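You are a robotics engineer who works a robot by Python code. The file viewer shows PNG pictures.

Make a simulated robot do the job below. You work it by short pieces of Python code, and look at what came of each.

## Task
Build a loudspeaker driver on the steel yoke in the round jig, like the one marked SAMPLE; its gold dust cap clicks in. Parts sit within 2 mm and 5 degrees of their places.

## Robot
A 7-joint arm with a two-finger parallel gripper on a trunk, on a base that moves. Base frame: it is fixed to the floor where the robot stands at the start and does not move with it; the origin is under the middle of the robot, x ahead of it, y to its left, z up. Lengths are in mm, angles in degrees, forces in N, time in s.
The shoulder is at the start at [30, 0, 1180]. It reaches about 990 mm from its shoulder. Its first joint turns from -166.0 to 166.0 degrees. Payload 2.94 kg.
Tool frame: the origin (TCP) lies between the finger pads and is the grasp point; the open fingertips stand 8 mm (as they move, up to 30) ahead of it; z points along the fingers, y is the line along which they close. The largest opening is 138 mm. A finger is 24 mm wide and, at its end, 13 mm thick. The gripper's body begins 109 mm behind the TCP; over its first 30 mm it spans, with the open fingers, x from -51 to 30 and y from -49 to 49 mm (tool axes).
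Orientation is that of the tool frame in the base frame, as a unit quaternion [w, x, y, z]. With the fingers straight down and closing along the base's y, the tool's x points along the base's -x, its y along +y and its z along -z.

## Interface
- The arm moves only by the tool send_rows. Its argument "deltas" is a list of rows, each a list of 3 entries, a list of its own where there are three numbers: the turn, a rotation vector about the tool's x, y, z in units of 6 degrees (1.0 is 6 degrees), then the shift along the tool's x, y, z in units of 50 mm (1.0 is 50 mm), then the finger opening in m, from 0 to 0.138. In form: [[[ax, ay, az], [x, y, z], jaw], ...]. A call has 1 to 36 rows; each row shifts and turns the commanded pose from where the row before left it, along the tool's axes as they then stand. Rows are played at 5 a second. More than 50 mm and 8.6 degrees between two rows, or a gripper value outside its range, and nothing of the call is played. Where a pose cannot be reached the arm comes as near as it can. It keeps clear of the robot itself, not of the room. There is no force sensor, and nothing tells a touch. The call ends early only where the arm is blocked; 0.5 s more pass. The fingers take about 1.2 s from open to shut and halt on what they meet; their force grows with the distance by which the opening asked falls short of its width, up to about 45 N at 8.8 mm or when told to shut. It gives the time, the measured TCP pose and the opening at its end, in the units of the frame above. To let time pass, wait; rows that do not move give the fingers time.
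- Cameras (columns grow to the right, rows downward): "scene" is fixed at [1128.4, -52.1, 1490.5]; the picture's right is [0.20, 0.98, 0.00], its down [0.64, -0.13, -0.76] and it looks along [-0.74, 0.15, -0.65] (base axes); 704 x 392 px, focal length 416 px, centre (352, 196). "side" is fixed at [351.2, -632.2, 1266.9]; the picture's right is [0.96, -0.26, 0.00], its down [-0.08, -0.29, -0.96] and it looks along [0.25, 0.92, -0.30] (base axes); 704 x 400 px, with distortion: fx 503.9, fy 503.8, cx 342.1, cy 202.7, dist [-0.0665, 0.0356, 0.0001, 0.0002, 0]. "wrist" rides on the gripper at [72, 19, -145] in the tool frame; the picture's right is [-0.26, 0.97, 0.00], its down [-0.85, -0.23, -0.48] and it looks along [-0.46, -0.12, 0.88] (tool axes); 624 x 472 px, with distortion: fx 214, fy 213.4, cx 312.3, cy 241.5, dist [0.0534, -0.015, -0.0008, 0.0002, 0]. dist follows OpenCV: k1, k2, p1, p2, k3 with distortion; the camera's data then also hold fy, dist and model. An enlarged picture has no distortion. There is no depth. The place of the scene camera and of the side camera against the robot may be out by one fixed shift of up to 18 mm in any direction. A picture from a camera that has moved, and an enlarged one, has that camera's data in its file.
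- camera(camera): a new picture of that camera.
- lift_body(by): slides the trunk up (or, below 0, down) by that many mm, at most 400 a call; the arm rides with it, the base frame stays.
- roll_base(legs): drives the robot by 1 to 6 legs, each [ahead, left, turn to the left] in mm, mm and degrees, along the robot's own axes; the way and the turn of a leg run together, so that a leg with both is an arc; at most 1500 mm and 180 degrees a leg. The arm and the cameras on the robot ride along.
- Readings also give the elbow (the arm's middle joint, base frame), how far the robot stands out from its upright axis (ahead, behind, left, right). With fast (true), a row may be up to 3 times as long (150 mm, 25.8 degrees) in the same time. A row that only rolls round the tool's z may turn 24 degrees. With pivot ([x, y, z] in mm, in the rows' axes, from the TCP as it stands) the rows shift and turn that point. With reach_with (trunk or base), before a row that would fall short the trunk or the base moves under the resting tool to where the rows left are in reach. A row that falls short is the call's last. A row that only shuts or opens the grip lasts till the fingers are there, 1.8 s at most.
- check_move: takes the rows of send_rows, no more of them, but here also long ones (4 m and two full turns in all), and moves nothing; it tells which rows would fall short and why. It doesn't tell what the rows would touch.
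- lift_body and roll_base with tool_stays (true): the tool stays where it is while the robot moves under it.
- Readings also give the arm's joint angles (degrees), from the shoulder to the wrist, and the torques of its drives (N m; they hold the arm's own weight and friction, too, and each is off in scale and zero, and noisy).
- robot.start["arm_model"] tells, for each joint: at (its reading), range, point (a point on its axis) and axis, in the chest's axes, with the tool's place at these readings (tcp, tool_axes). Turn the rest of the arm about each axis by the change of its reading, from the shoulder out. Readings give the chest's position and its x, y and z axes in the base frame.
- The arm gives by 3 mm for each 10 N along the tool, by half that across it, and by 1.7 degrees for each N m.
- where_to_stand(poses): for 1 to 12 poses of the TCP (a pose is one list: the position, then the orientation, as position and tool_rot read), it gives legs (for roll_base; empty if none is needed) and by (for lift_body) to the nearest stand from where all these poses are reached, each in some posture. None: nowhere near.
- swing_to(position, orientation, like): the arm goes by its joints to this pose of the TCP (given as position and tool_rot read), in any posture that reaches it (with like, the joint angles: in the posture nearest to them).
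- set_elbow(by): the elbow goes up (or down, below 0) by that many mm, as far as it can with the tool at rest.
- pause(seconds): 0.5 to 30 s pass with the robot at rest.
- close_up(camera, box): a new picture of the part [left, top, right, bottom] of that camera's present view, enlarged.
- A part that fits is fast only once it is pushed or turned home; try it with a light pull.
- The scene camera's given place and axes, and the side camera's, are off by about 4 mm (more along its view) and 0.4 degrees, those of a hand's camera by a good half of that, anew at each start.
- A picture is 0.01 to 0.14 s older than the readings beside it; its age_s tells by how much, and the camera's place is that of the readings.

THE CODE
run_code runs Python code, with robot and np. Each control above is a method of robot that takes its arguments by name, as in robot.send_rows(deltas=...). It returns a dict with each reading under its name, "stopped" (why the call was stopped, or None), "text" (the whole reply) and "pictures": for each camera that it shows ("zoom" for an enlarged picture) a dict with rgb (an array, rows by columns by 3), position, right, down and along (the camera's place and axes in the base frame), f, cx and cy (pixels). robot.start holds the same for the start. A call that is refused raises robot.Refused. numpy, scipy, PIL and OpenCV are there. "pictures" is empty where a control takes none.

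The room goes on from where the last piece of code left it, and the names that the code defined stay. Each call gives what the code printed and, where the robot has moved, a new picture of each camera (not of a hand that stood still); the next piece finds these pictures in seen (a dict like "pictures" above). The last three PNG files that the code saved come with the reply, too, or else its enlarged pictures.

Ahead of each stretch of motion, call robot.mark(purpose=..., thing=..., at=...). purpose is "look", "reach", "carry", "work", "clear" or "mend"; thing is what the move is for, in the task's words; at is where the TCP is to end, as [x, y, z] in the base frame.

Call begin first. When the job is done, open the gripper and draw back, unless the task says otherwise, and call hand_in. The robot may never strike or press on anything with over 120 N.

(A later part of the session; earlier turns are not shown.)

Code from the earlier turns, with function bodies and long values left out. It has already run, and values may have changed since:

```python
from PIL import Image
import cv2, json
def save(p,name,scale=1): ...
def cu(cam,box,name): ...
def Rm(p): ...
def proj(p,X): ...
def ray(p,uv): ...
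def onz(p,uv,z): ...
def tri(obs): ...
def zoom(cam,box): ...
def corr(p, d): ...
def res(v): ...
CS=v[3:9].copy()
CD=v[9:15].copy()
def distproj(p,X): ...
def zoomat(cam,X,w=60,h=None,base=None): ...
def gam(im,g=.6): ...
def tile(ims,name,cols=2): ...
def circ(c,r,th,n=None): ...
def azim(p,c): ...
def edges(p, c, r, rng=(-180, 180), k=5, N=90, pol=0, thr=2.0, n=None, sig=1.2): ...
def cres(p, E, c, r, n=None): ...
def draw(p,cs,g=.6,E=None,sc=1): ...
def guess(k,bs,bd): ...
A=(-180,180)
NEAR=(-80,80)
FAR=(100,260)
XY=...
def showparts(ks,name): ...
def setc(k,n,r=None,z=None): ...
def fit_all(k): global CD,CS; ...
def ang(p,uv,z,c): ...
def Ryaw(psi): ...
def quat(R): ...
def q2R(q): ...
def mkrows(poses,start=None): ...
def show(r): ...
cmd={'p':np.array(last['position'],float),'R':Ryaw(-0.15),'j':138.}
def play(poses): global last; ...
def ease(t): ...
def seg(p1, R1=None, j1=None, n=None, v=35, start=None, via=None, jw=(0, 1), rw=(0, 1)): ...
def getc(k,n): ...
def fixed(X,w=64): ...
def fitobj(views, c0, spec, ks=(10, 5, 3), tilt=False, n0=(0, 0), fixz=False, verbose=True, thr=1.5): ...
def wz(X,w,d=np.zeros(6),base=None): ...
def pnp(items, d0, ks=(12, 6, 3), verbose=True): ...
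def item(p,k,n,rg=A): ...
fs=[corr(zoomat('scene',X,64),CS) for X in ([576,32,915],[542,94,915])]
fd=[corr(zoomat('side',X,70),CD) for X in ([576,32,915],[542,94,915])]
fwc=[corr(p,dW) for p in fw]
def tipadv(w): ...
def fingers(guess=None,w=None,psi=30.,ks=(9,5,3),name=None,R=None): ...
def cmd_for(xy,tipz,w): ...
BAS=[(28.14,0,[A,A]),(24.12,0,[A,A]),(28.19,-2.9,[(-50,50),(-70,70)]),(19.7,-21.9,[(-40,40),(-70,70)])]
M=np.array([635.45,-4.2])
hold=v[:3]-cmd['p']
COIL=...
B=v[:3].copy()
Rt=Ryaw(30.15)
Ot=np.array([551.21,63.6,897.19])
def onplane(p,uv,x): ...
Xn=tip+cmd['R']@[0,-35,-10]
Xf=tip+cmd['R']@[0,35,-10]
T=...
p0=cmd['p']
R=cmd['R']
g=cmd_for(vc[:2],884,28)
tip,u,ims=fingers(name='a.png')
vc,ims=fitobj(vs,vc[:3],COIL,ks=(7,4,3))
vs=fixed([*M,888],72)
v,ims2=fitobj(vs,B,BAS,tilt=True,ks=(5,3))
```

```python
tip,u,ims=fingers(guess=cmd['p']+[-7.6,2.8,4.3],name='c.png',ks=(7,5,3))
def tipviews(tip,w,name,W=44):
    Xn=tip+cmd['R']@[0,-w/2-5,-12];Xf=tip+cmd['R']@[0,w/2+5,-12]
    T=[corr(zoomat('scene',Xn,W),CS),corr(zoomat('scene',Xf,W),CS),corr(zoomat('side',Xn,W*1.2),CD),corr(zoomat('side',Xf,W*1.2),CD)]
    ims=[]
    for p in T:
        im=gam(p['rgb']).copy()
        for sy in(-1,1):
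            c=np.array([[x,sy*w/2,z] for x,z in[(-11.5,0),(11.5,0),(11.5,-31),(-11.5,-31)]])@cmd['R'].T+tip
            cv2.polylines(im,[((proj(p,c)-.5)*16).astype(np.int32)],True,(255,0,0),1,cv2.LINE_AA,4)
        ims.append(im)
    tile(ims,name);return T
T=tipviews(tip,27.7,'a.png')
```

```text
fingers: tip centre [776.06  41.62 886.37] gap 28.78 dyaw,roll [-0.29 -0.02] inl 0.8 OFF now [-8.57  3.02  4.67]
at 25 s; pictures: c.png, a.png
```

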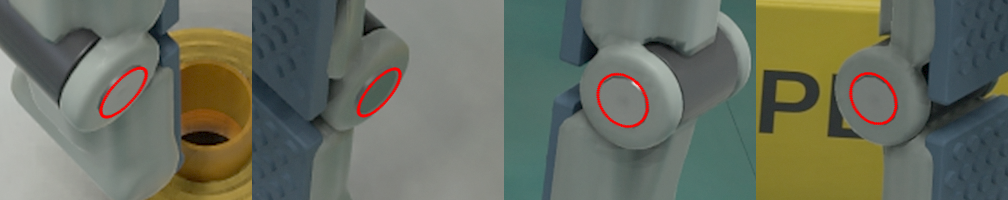

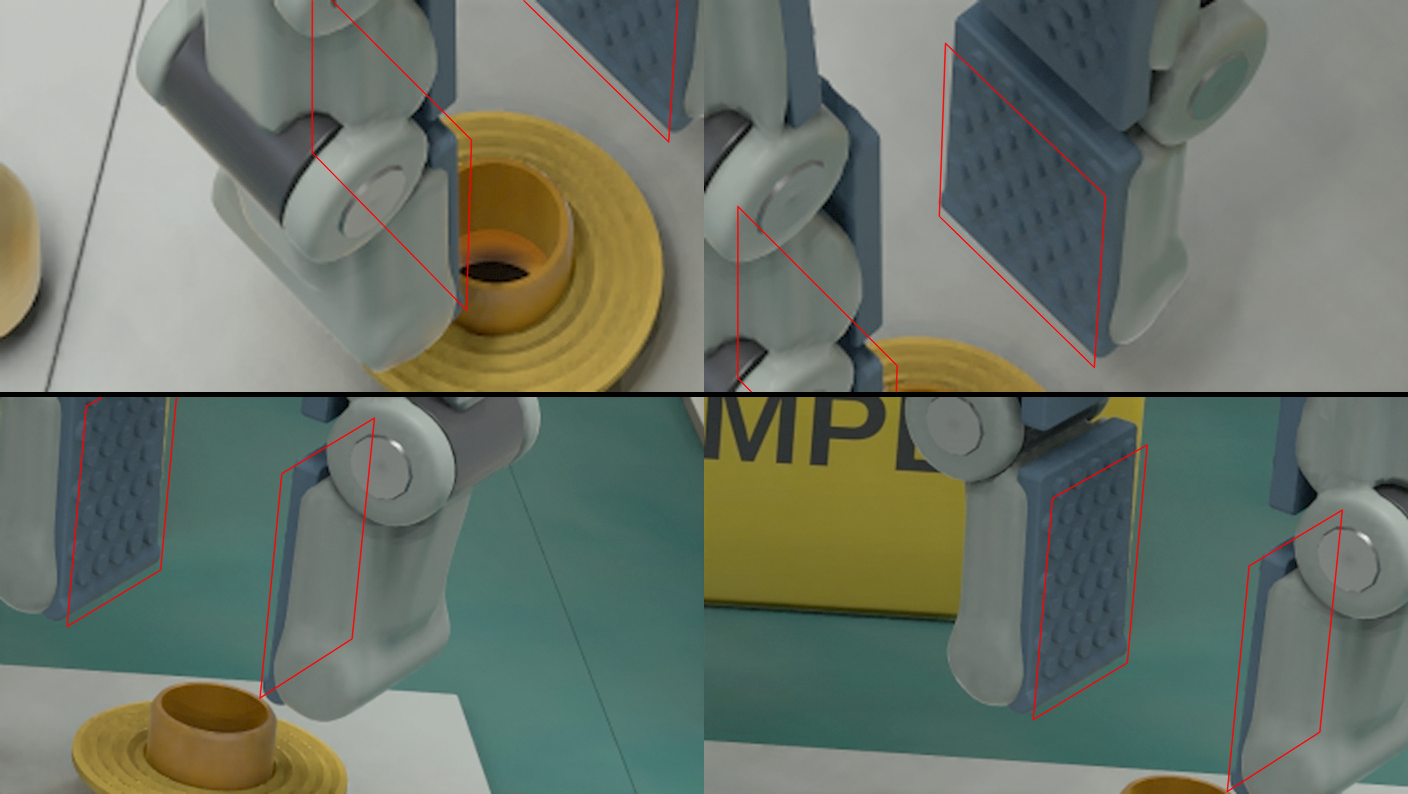

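```python
g=cmd['p']+np.array([vc[0],vc[1],871.6])-tip+[-0.2,0,0]
r=play(seg(g,via=[[g[0],g[1],cmd['p'][2]-3]],n=5))
OFF=np.array([-8.4,3.0,4.5])
tip,u,ims=fingers(name='c.png',ks=(7,5,3))
vs=fixed([*XY['coil'],872],60);vc,ims=fitobj(vs,vc[:3],COIL,ks=(5,3));tile(ims,'b.png')
```

```text
{'stopped': None, 'clock': 26.5, 'position': [786.2, 40.2, 898.2], 'tool_rot': [0.002, -0.258, 0.966, 0.001], 'width': 28.2, 'joint angles': [-9.9, 57.3, -3.0, 68.2, 3.3, 54.4, -23.6], 'joint torques': [-1.2, -22.7, -0.72, -6.76, 0.12, -0.1, -0.07], 'chest position': [136.8, -48.0, 1180.0], 'robot x, y, heading': [136.1, -44.6, -0.0]}
cmd [786.38  38.81 896.6 ] read-cmd [-0.18  1.39  1.6 ] rot err [ 0.17 -0.19 -0.09]
fingers: tip centre [777.65  42.11 872.06] gap 28.63 dyaw,roll [-0.14  0.41] inl 0.79 OFF now [-8.83  3.49  5.13]
fit [778.05  41.88 875.27] tilt deg [ 0. -0.] med 0.049 n 382 inl 0.81
at 27 s; pictures: scene, wrist, side, c.png, b.png
```

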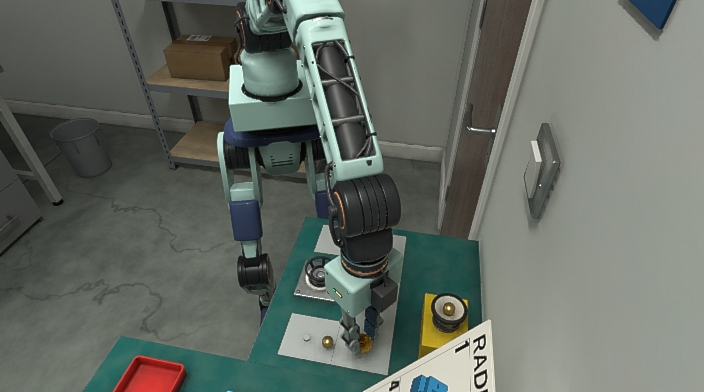

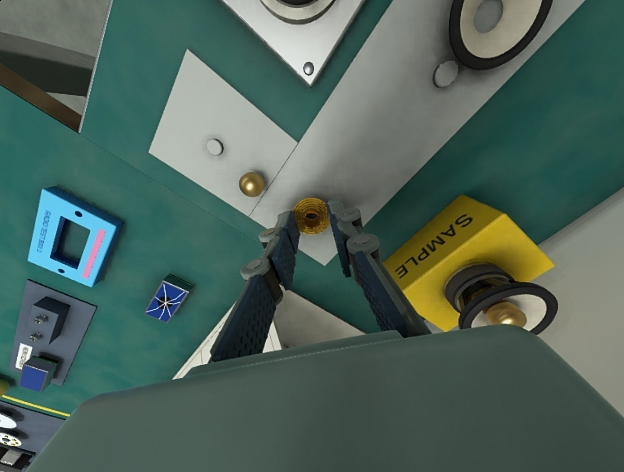

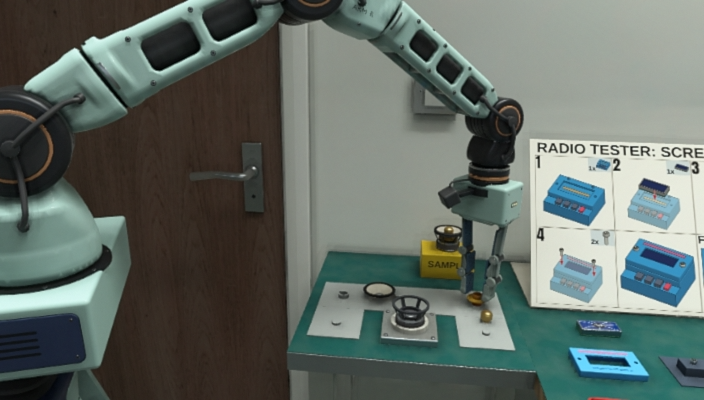

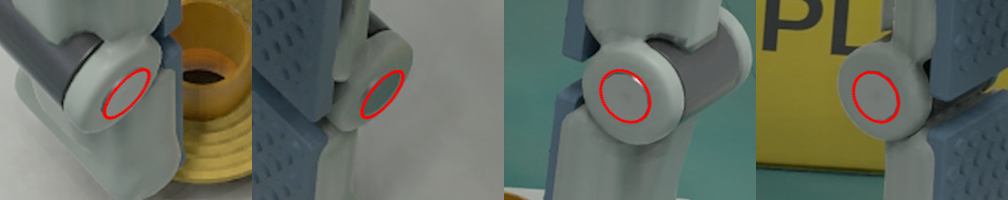

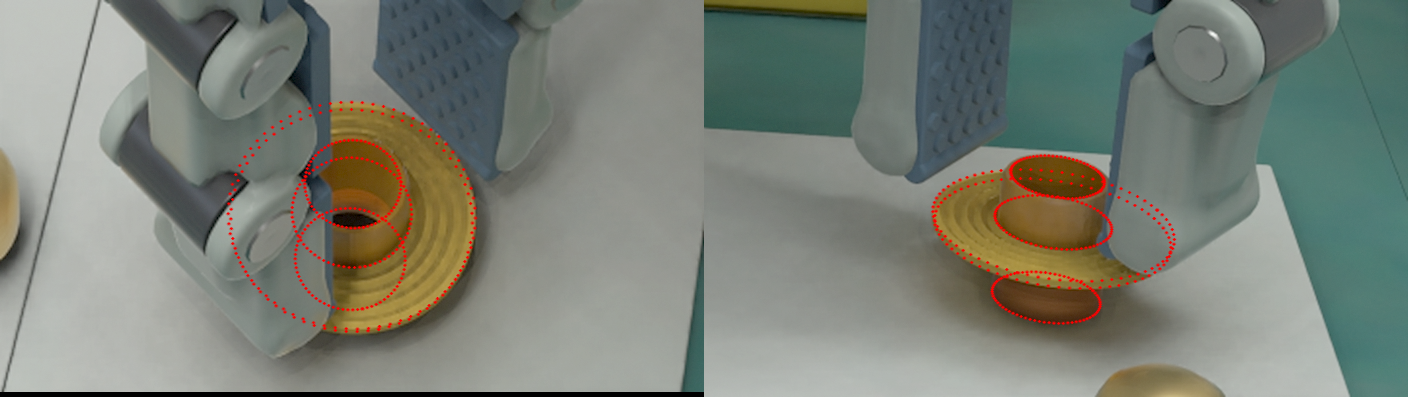

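```python
p=cmd['p']+[0,0,-0.5];R=cmd['R']
r=play([(p,R,22),(p,R,17),(p,R,12.5)])
OFF=np.array([-8.8,3.4,5.2])
tip,u,ims=fingers(name='c.png',ks=(7,5,3))
vs=fixed([*XY['coil'],872],60);vc,ims=fitobj(vs,vc[:3],COIL,ks=(5,3),tilt=True);tile(ims+[gam(p['rgb']) for p in vs],'b.png')
w=zoom('wrist',[262,180,366,259]);Image.fromarray(gam(w['rgb'])).save('a.png')
```

```text
{'stopped': None, 'clock': 28.4, 'position': [787.1, 39.3, 898.6], 'tool_rot': [0.003, -0.258, 0.966, 0.001], 'width': 14.8, 'joint angles': [-9.8, 57.3, -3.0, 68.1, 3.3, 54.4, -23.7], 'joint torques': [-1.28, -21.17, -0.86, -5.81, -0.02, -0.22, 0.01], 'chest position': [136.6, -48.0, 1180.0], 'robot x, y, heading': [136.1, -44.5, -0.0]}
cmd [786.38  38.81 896.1 ] read-cmd [0.72 0.49 2.5 ] rot err [ 0.2  -0.3  -0.09]
fingers: tip centre [777.61  42.57 873.41] gap 15.1 dyaw,roll [-0.16 -0.23] inl 0.82 OFF now [-8.72  3.66  7.3 ]
fit [777.61  42.78 875.61] tilt deg [-1.31  1.97] med 0.06 n 305 inl 0.79
at 28 s; pictures: scene, wrist, side, c.png, b.png, a.png
```

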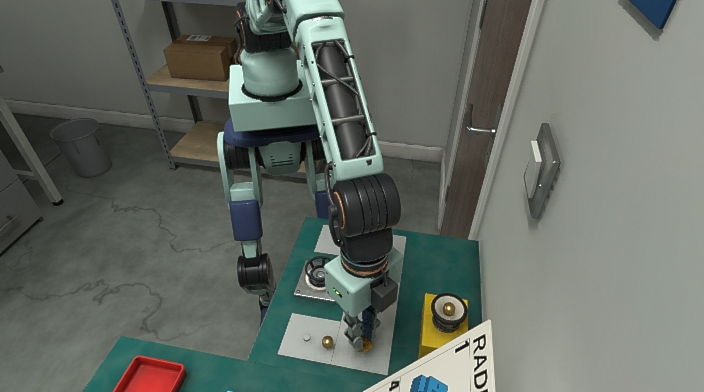

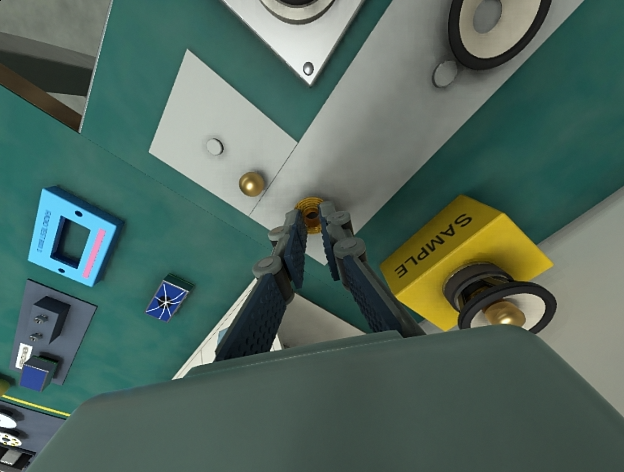

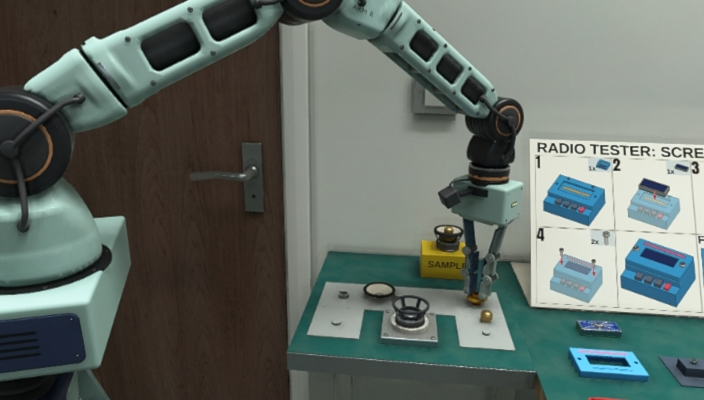

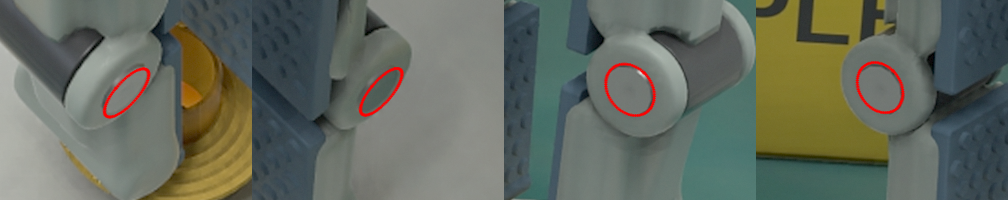

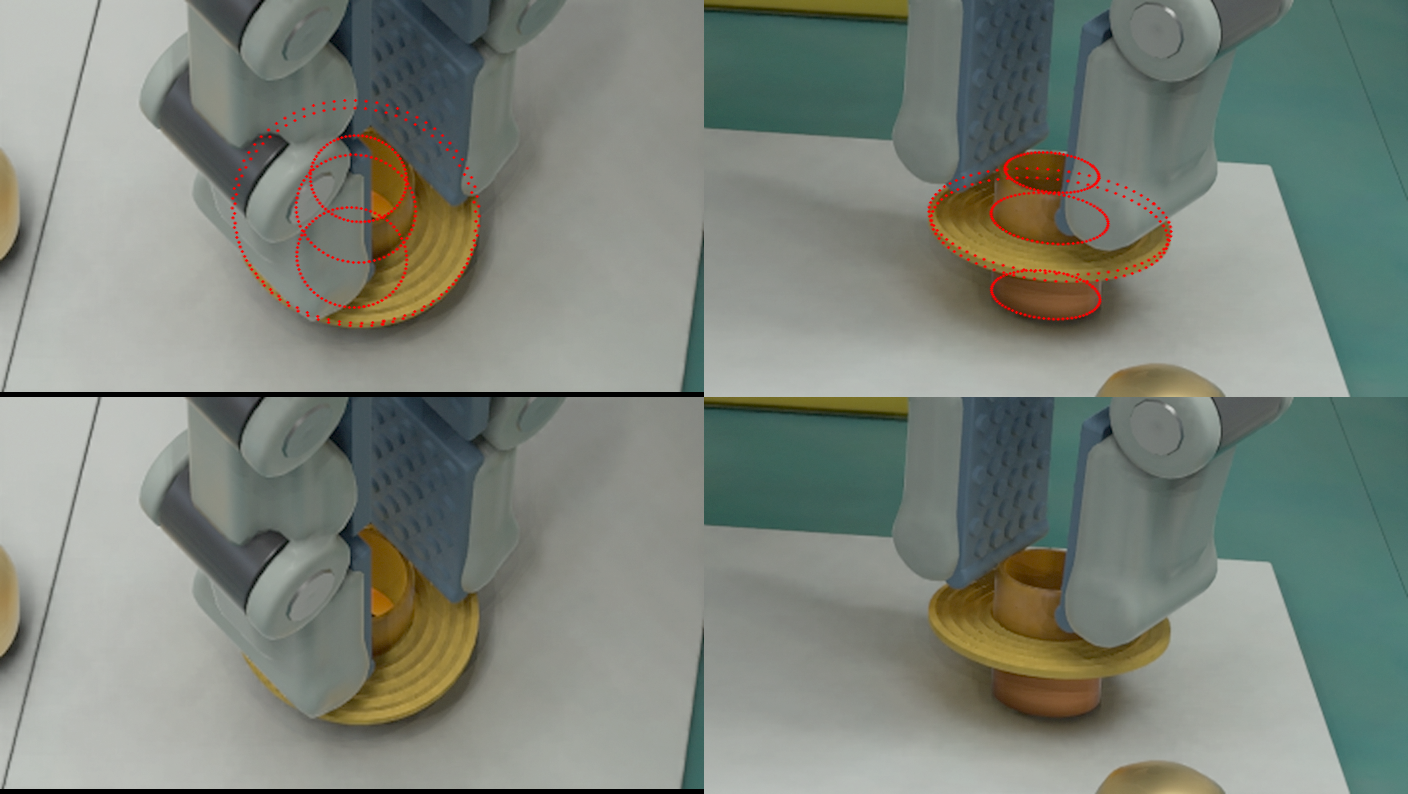

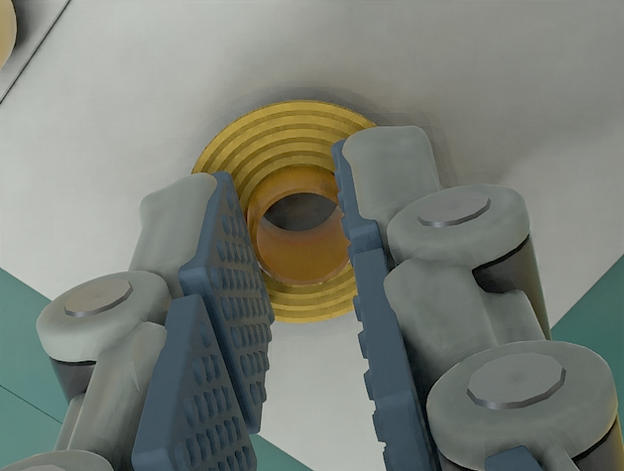

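```python
def tipadv(w): return 30-66*(1-np.sqrt(1-((w-39)/132)**2))
p0=cmd['p'];R=cmd['R'];g=np.array([p0[0]+0.3,p0[1]-0.7,894.2])
robot.mark(purpose='mend',thing='voice coil with spider',at=[float(x) for x in g])
r=play([(p0,R,21),((p0+g)/2,R,21),(g,R,21)])
OFF=np.array([-8.8,3.5,5.2])
tip,u,ims=fingers(name='c.png',ks=(7,5,3))
vs=fixed([*XY['coil'],872],60);vc,ims=fitobj(vs,[778.05,41.9,875.27],COIL,ks=(5,3),tilt=True);tile(ims,'b.png')
```

```text
{'stopped': None, 'clock': 29.7, 'position': [788.3, 37.8, 893.2], 'tool_rot': [0.0, -0.258, 0.966, -0.003], 'width': 20.5, 'joint angles': [-10.1, 57.9, -3.2, 67.8, 3.0, 54.3, -23.4], 'joint torques': [-1.32, -23.52, -0.69, -6.4, 0.06, -0.06, -0.04], 'chest position': [136.8, -47.9, 1180.0], 'robot x, y, heading': [136.1, -44.5, -0.0]}
cmd [786.68  38.11 894.2 ] read-cmd [ 1.62 -0.31 -1.  ] rot err [-0.33 -0.09 -0.09]
fingers: tip centre [778.13  41.2  868.59] gap 20.85 dyaw,roll [-0.26  0.23] inl 0.8 OFF now [-8.61  3.19  3.74]
fit [777.71  42.16 875.24] tilt deg [-0.11  0.02] med 0.056 n 316 inl 0.78
at 30 s; pictures: scene, wrist, side, c.png, b.png
```

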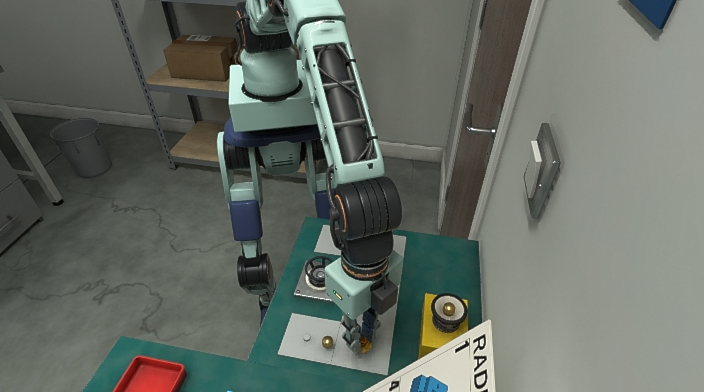

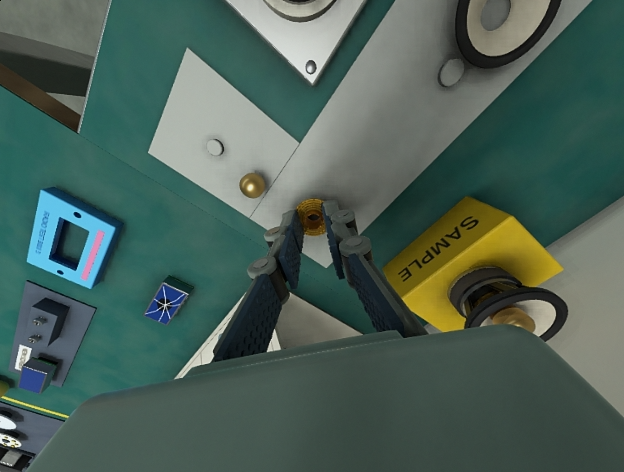

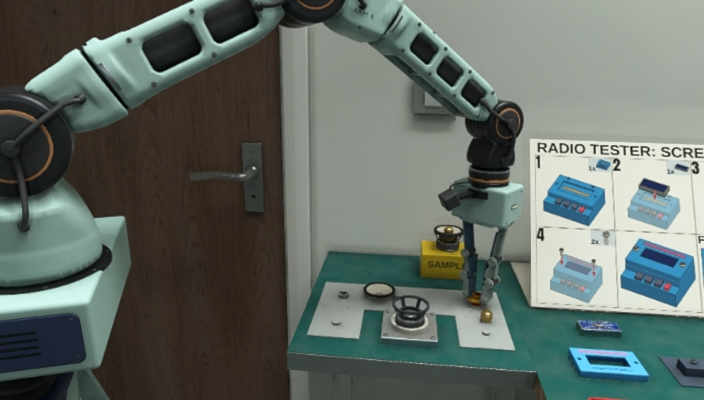

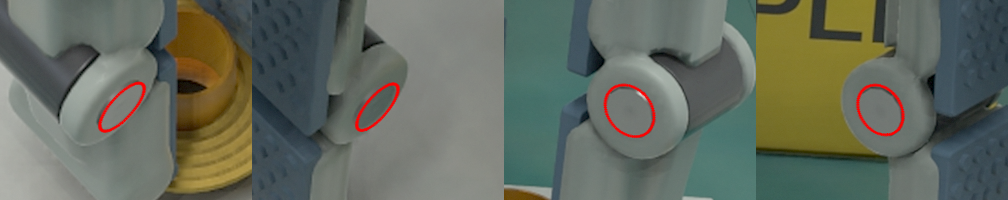

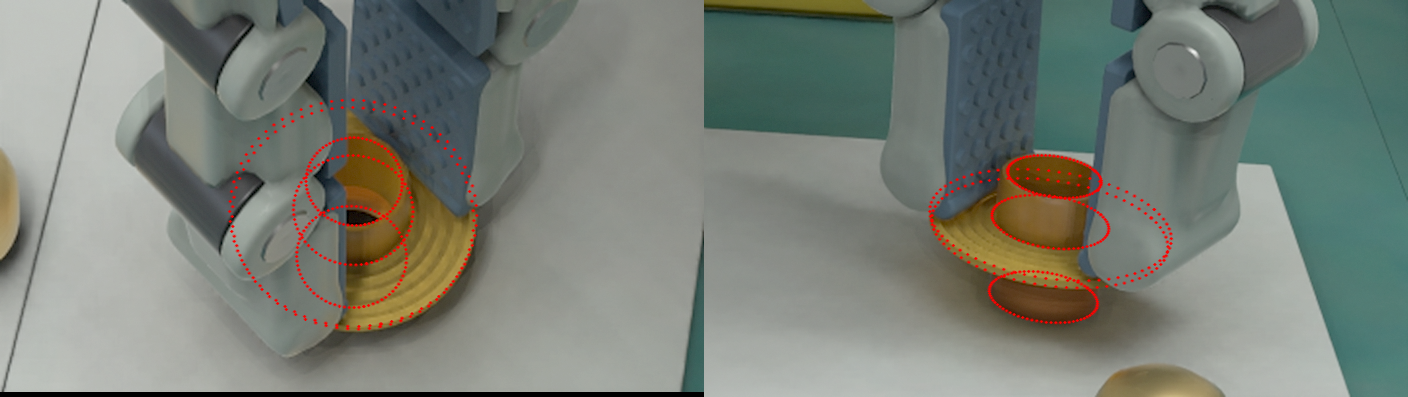

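```python
p0=cmd['p'];g=p0+[-0.2,0.5,1.5]
r=play([((p0+g)/2,R,21),(g,R,21)])
OFF=np.array([-8.6,3.2,3.7])
tip,u,ims=fingers(name='c.png',ks=(7,5,3))
```

```text
{'stopped': None, 'clock': 30.5, 'position': [786.2, 39.5, 896.8], 'tool_rot': [0.0, -0.258, 0.966, -0.003], 'width': 20.5, 'joint angles': [-10.1, 57.6, -3.2, 68.0, 3.0, 54.5, -23.3], 'joint torques': [-0.93, -23.26, -0.77, -6.46, 0.04, -0.11, -0.12], 'chest position': [136.9, -47.9, 1180.0], 'robot x, y, heading': [136.1, -44.5, -0.0]}
cmd [786.48  38.61 895.7 ] read-cmd [-0.28  0.89  1.1 ] rot err [-0.33 -0.09 -0.09]
fingers: tip centre [777.95  41.75 870.49] gap 20.74 dyaw,roll [-0.09  0.9 ] inl 0.86 OFF now [-8.76  3.54  4.14]
at 30 s; pictures: scene, wrist, side, c.png
```

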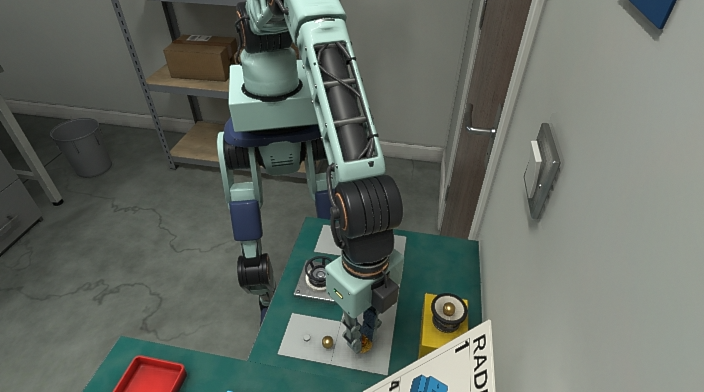

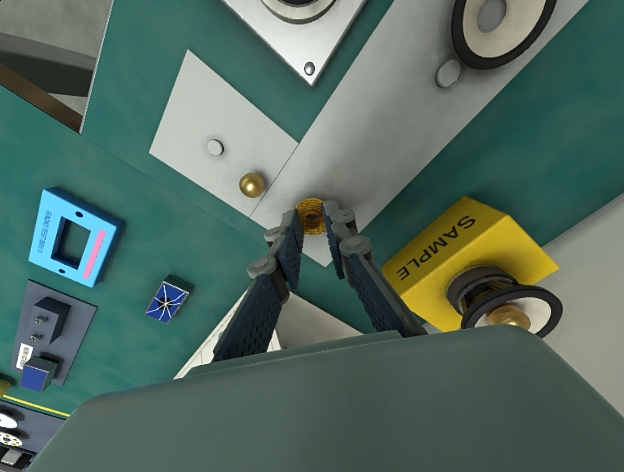

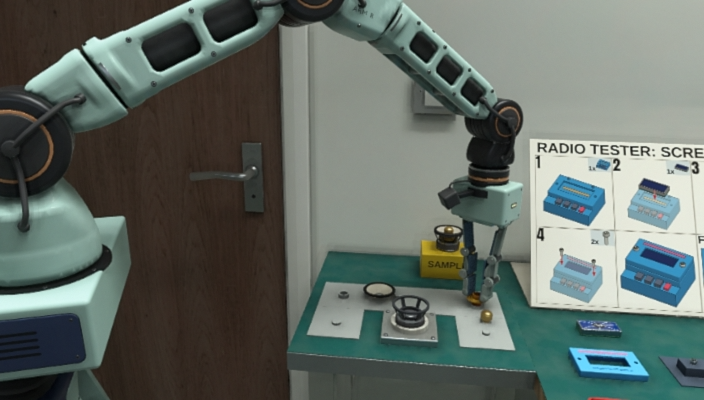

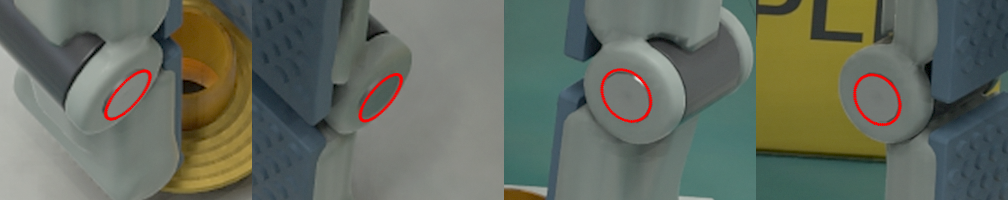

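```python
p=cmd['p']
r=play([(p,R,16.5),(p,R,12)])
OFF=np.array([-8.76,3.5,4.2])
tip,u,ims=fingers(name='c.png',ks=(7,5,3))
vs=fixed([*XY['coil'],872],60);vc,ims=fitobj(vs,vc[:3],COIL,ks=(5,3),tilt=True);tile(ims+[gam(p['rgb']) for p in vs],'b.png')
```

```text
{'stopped': None, 'clock': 31.0, 'position': [786.2, 39.3, 896.9], 'tool_rot': [0.0, -0.258, 0.966, -0.003], 'width': 15.6, 'joint angles': [-10.1, 57.6, -3.2, 68.0, 3.0, 54.4, -23.4], 'joint torques': [-1.19, -22.96, -0.75, -6.76, 0.11, -0.03, -0.07], 'chest position': [136.8, -48.0, 1180.0], 'robot x, y, heading': [136.1, -44.6, -0.0]}
cmd [786.48  38.61 895.7 ] read-cmd [-0.28  0.69  1.2 ] rot err [-0.33 -0.09 -0.09]
fingers: tip centre [777.77  41.12 871.04] gap 15.7 dyaw,roll [-0.11  0.82] inl 0.82 OFF now [-8.91  2.87  4.29]
fit [777.93  41.8  875.26] tilt deg [ 0.11 -0.24] med 0.058 n 289 inl 0.72
at 31 s; pictures: scene, wrist, side, c.png, b.png
```

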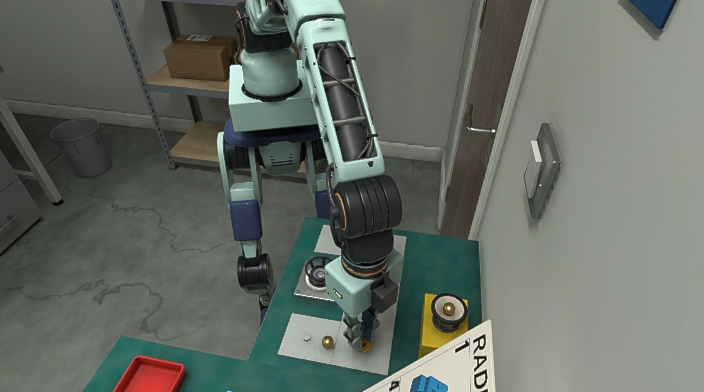

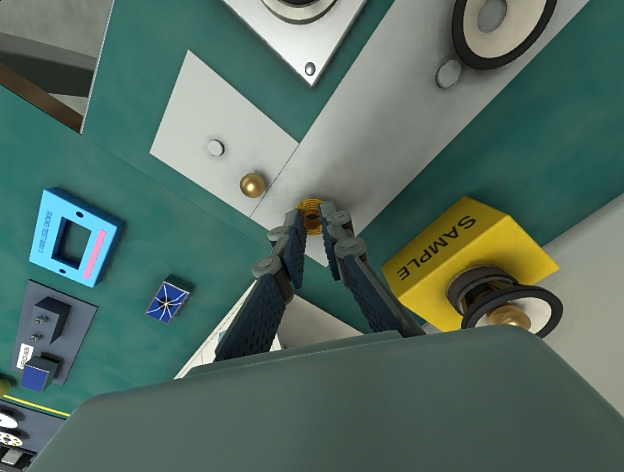

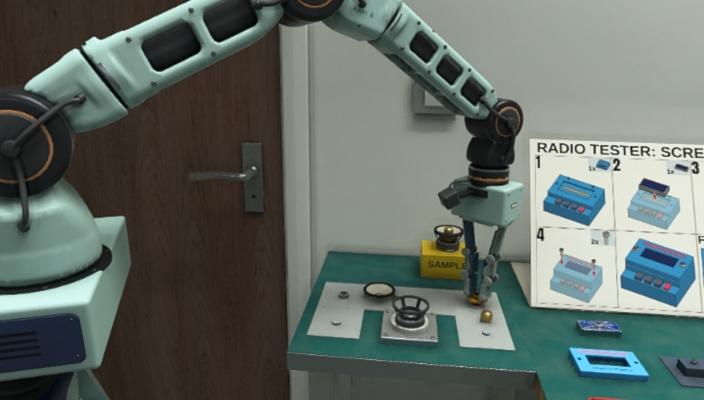

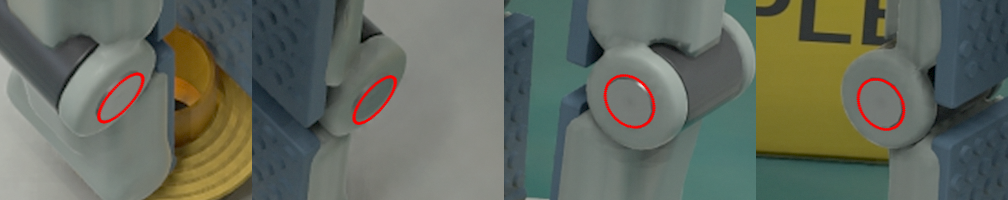

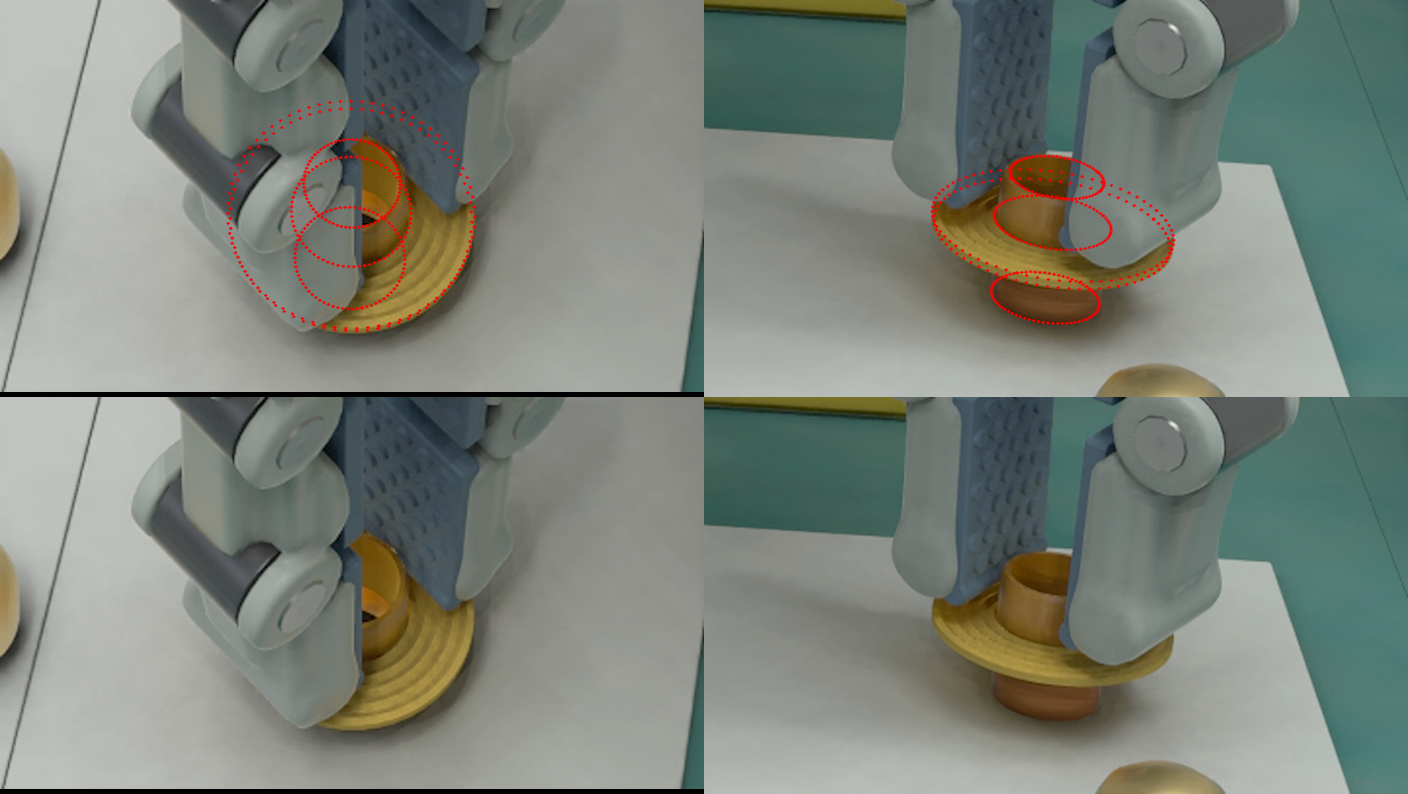

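```python
B=np.array([635.68,-4.21,901.1]);K=np.array([635.55,-4.15])
hold=vc[:3]-cmd['p'];print(hold)
hold=np.array([-6.8,4.1,-20.0])
g=np.array([*K,916.0])-hold
p0=cmd['p']
path=seg(g,via=[p0+[0,0,70],p0+[0,0,80],g+[0,0,45],g+[0,0,35]],n=14)
for P,_,_ in path: print(round(np.hypot(*((P+hold)[:2]-K)),1),round((P+hold)[2]-19.8,1),end=' | ')
robot.mark(purpose='carry',thing='voice coil with spider',at=[float(g[0]),float(g[1]),float(g[2]-14)])
r=play(path)
vs=fixed(g+hold-[0,0,14],72);v,ims=fitobj(vs,g+hold,COIL,tilt=True);tile(ims+[gam(p['rgb']) for p in vs],'b.png');print('err',v[:2]-K)
```

```text
[ -8.55   3.19 -20.44]
151.6 859.1 | 151.5 868.2 | 150.7 882.2 | 146.4 899.4 | 133.4 915.3 | 112.9 925.0 | 89.8 930.0 | 66.2 932.0 | 43.5 931.5 | 23.0 928.3 | 7.1 920.6 | 0.7 908.5 | 0.0 899.4 | 0.0 896.2 | {'stopped': None, 'clock': 34.7, 'position': [643.4, -7.5, 938.0], 'tool_rot': [-0.001, -0.258, 0.966, -0.001], 'width': 15.6, 'joint angles': [-8.5, 34.3, -4.2, 106.5, 3.6, 39.6, -27.8], 'joint torques': [-1.35, -17.6, -0.78, -5.47, 0.04, 0.09, -0.03], 'chest position': [136.8, -48.0, 1180.1], 'robot x, y, heading': [136.1, -44.6, -0.0]}
cmd [642.35  -8.25 936.  ] read-cmd [1.05 0.75 2.  ] rot err [-0.14  0.08 -0.09]
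fit [635.28  -4.79 915.68] tilt deg [ 0.6  -0.26] med 0.051 n 300 inl 0.79
err [-0.27 -0.64]
at 35 s; pictures: scene, wrist, side, b.png
```

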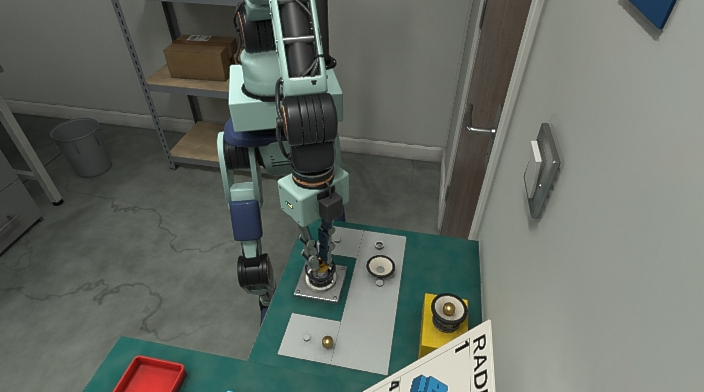

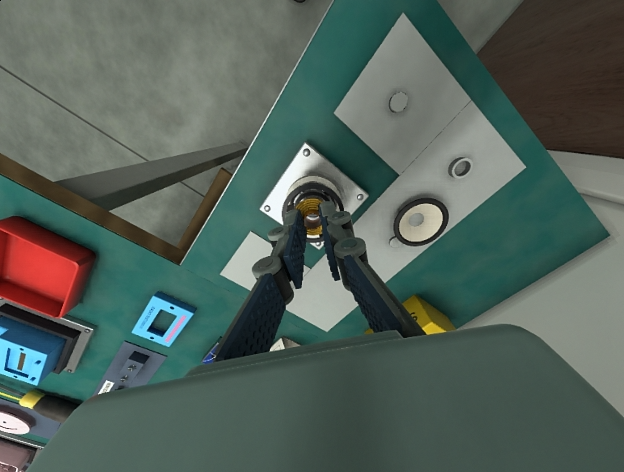

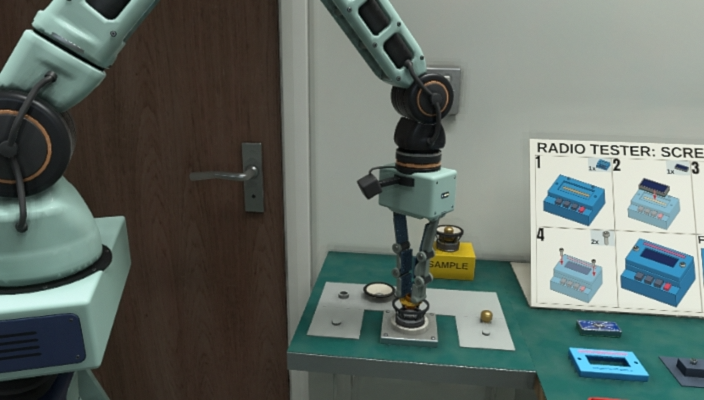

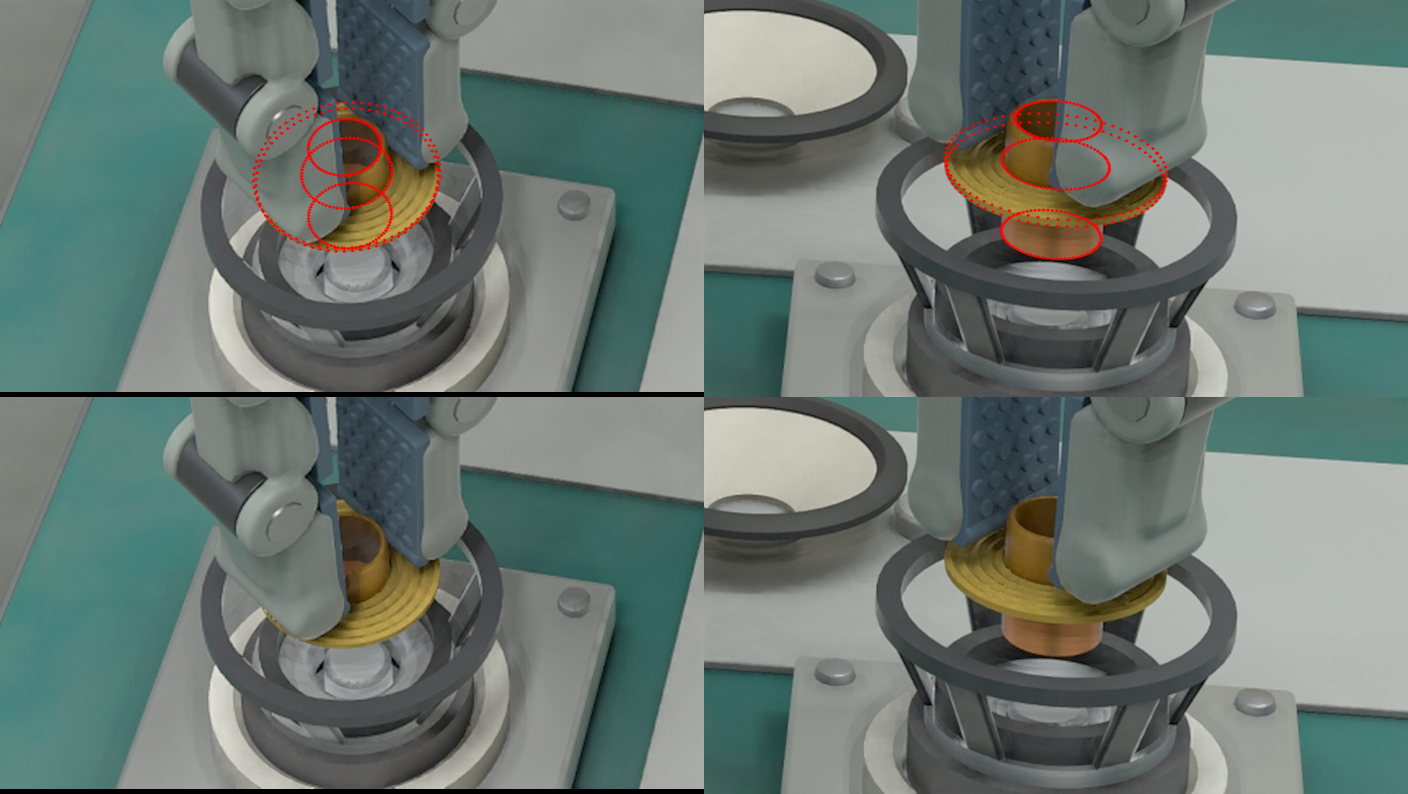

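```python
hold=v[:3]-cmd['p']
g=np.array([*K,906.3])-hold+[0.0,0,0]
r=play(seg(g,via=[[g[0],g[1],cmd['p'][2]-2]],n=4))
def coilfit(c,name='b.png',n0=(0,0)):
    vs=fixed(np.array(c)-[0,0,10],60);w=zoom('wrist',[262,180,366,259])
    v,ims=fitobj(vs,c,COIL,tilt=True,ks=(6,4,3),n0=n0);tile(ims+[gam(p['rgb']) for p in vs],name);Image.fromarray(gam(w['rgb'])).resize((936,706)).save('a.png');print('err',v[:2]-K);return v
v=coilfit(g+hold)
OFF=np.array([-7.1,3.5,3.9])
tip,u,ims=fingers(name='c.png',ks=(7,5,3))
```

```text
{'stopped': None, 'clock': 35.8, 'position': [644.9, -8.0, 927.8], 'tool_rot': [-0.001, -0.258, 0.966, -0.001], 'width': 15.6, 'joint angles': [-8.4, 35.4, -4.1, 106.5, 3.7, 38.5, -27.8], 'joint torques': [-1.32, -16.8, -0.49, -4.73, 0.11, -0.09, -0.06], 'chest position': [136.8, -47.9, 1180.1], 'robot x, y, heading': [136.1, -44.5, -0.0]}
cmd [642.62  -7.61 926.62] read-cmd [ 2.28 -0.39  1.18] rot err [-0.14  0.08 -0.09]
fit [635.44  -4.25 906.9 ] tilt deg [ 0.89 -0.62] med 0.107 n 275 inl 0.68
err [-0.11 -0.1 ]
fingers: tip centre [635.54  -3.65 902.48] gap 15.48 dyaw,roll [-0.12 -0.26] inl 0.78 OFF now [-7.02  3.85  4.81]
at 36 s; pictures: scene, wrist, side, b.png, a.png, c.png
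```

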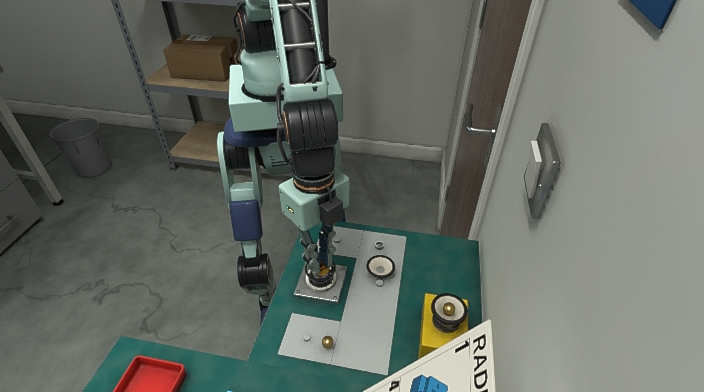

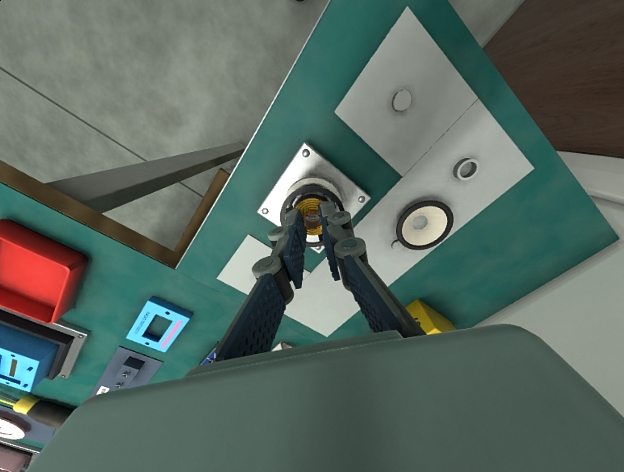

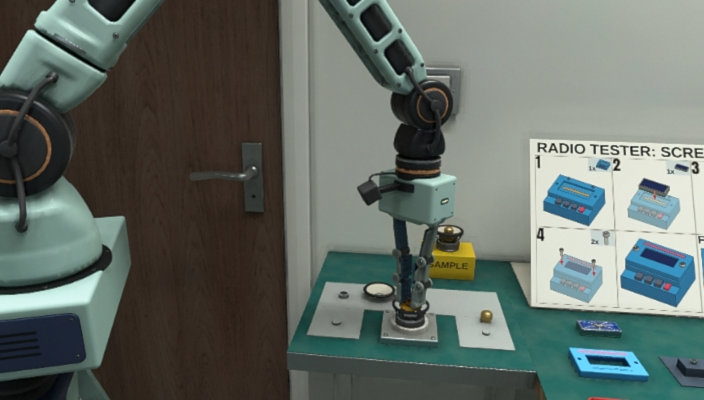

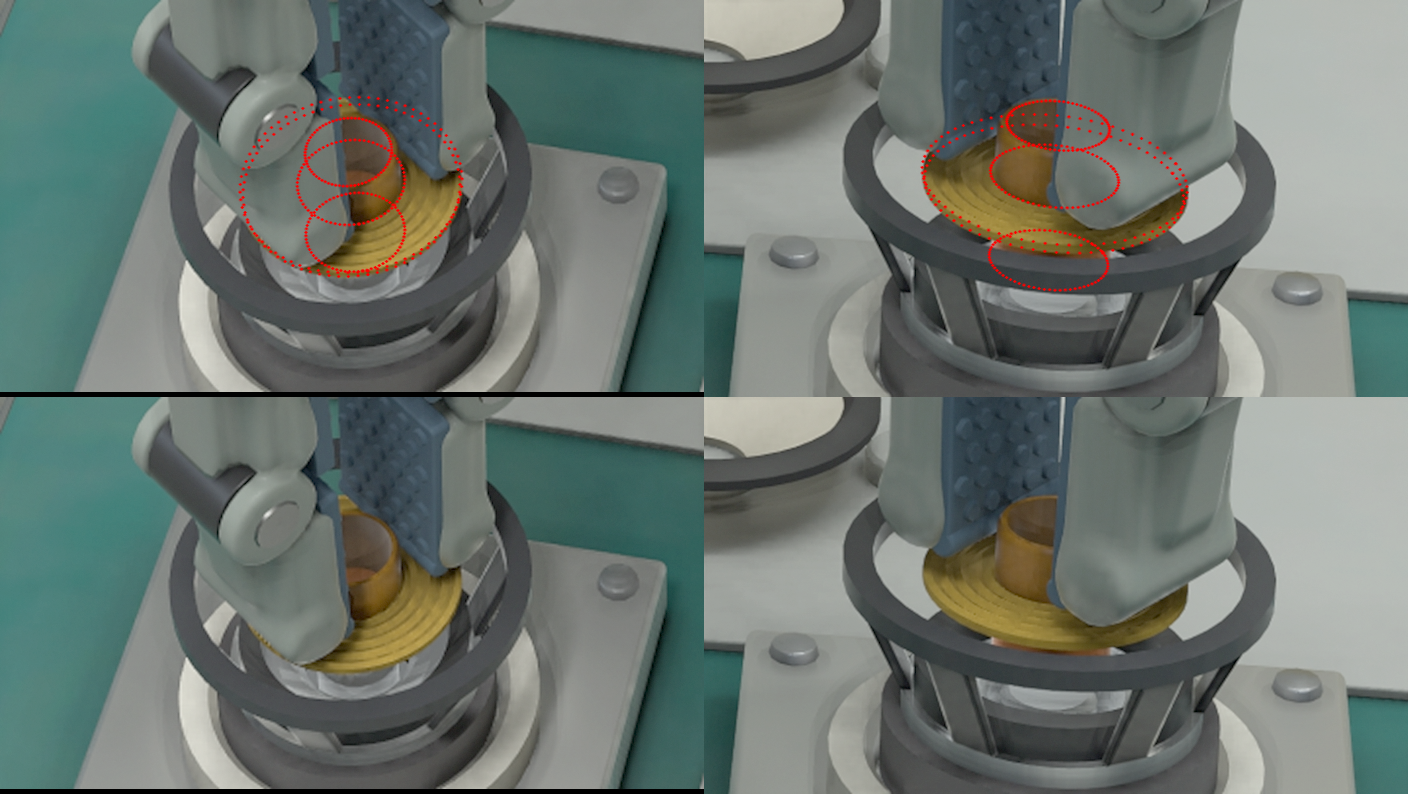

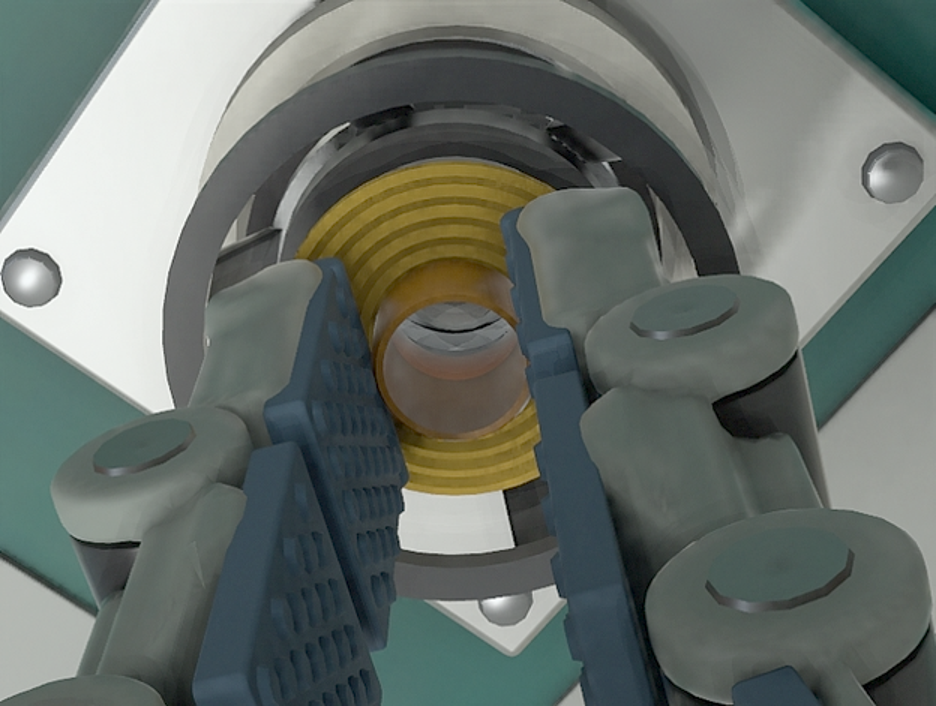

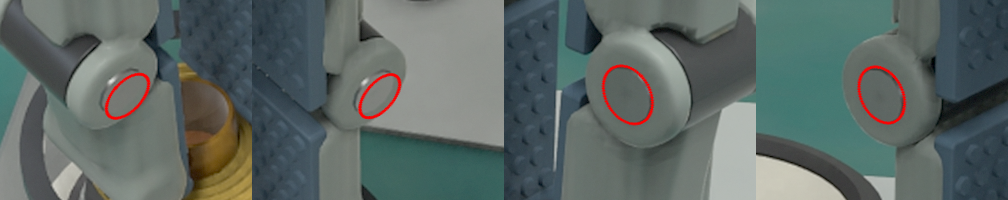

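```python
g=cmd['p']+[0.1,-0.1,-5.0]
r=play(seg(g,n=4))
v=coilfit(v[:3]+[0.1,0,-5.0])
OFF=np.array([-7.0,3.8,4.7])
tip,u,ims=fingers(name='c.png',ks=(7,5,3))
vs=fixed([*M,888],72);vv,ims2=fitobj(vs,B,BAS,tilt=True,ks=(5,3))
```

```text
{'stopped': None, 'clock': 36.8, 'position': [644.4, -7.3, 922.8], 'tool_rot': [-0.001, -0.258, 0.966, -0.001], 'width': 15.6, 'joint angles': [-8.4, 36.0, -4.0, 106.5, 3.7, 37.8, -27.8], 'joint torques': [-1.06, -17.59, -0.67, -4.74, 0.11, -0.08, -0.08], 'chest position': [136.9, -47.9, 1180.1], 'robot x, y, heading': [136.1, -44.5, -0.0]}
cmd [642.72  -7.71 921.62] read-cmd [1.68 0.41 1.18] rot err [-0.14  0.08 -0.09]
fit [635.51  -3.9  901.36] tilt deg [ 1.87 -0.74] med 0.13 n 271 inl 0.62
err [-0.04  0.25]
fingers: tip centre [635.13  -4.13 897.25] gap 15.75 dyaw,roll [0.47 0.13] inl 0.85 OFF now [-7.62  3.64  4.58]
fit [635.71  -4.18 901.11] tilt deg [ 0.07 -0.29] med 0.068 n 359 inl 0.84
at 37 s; pictures: scene, wrist, side, b.png, a.png, c.png
```

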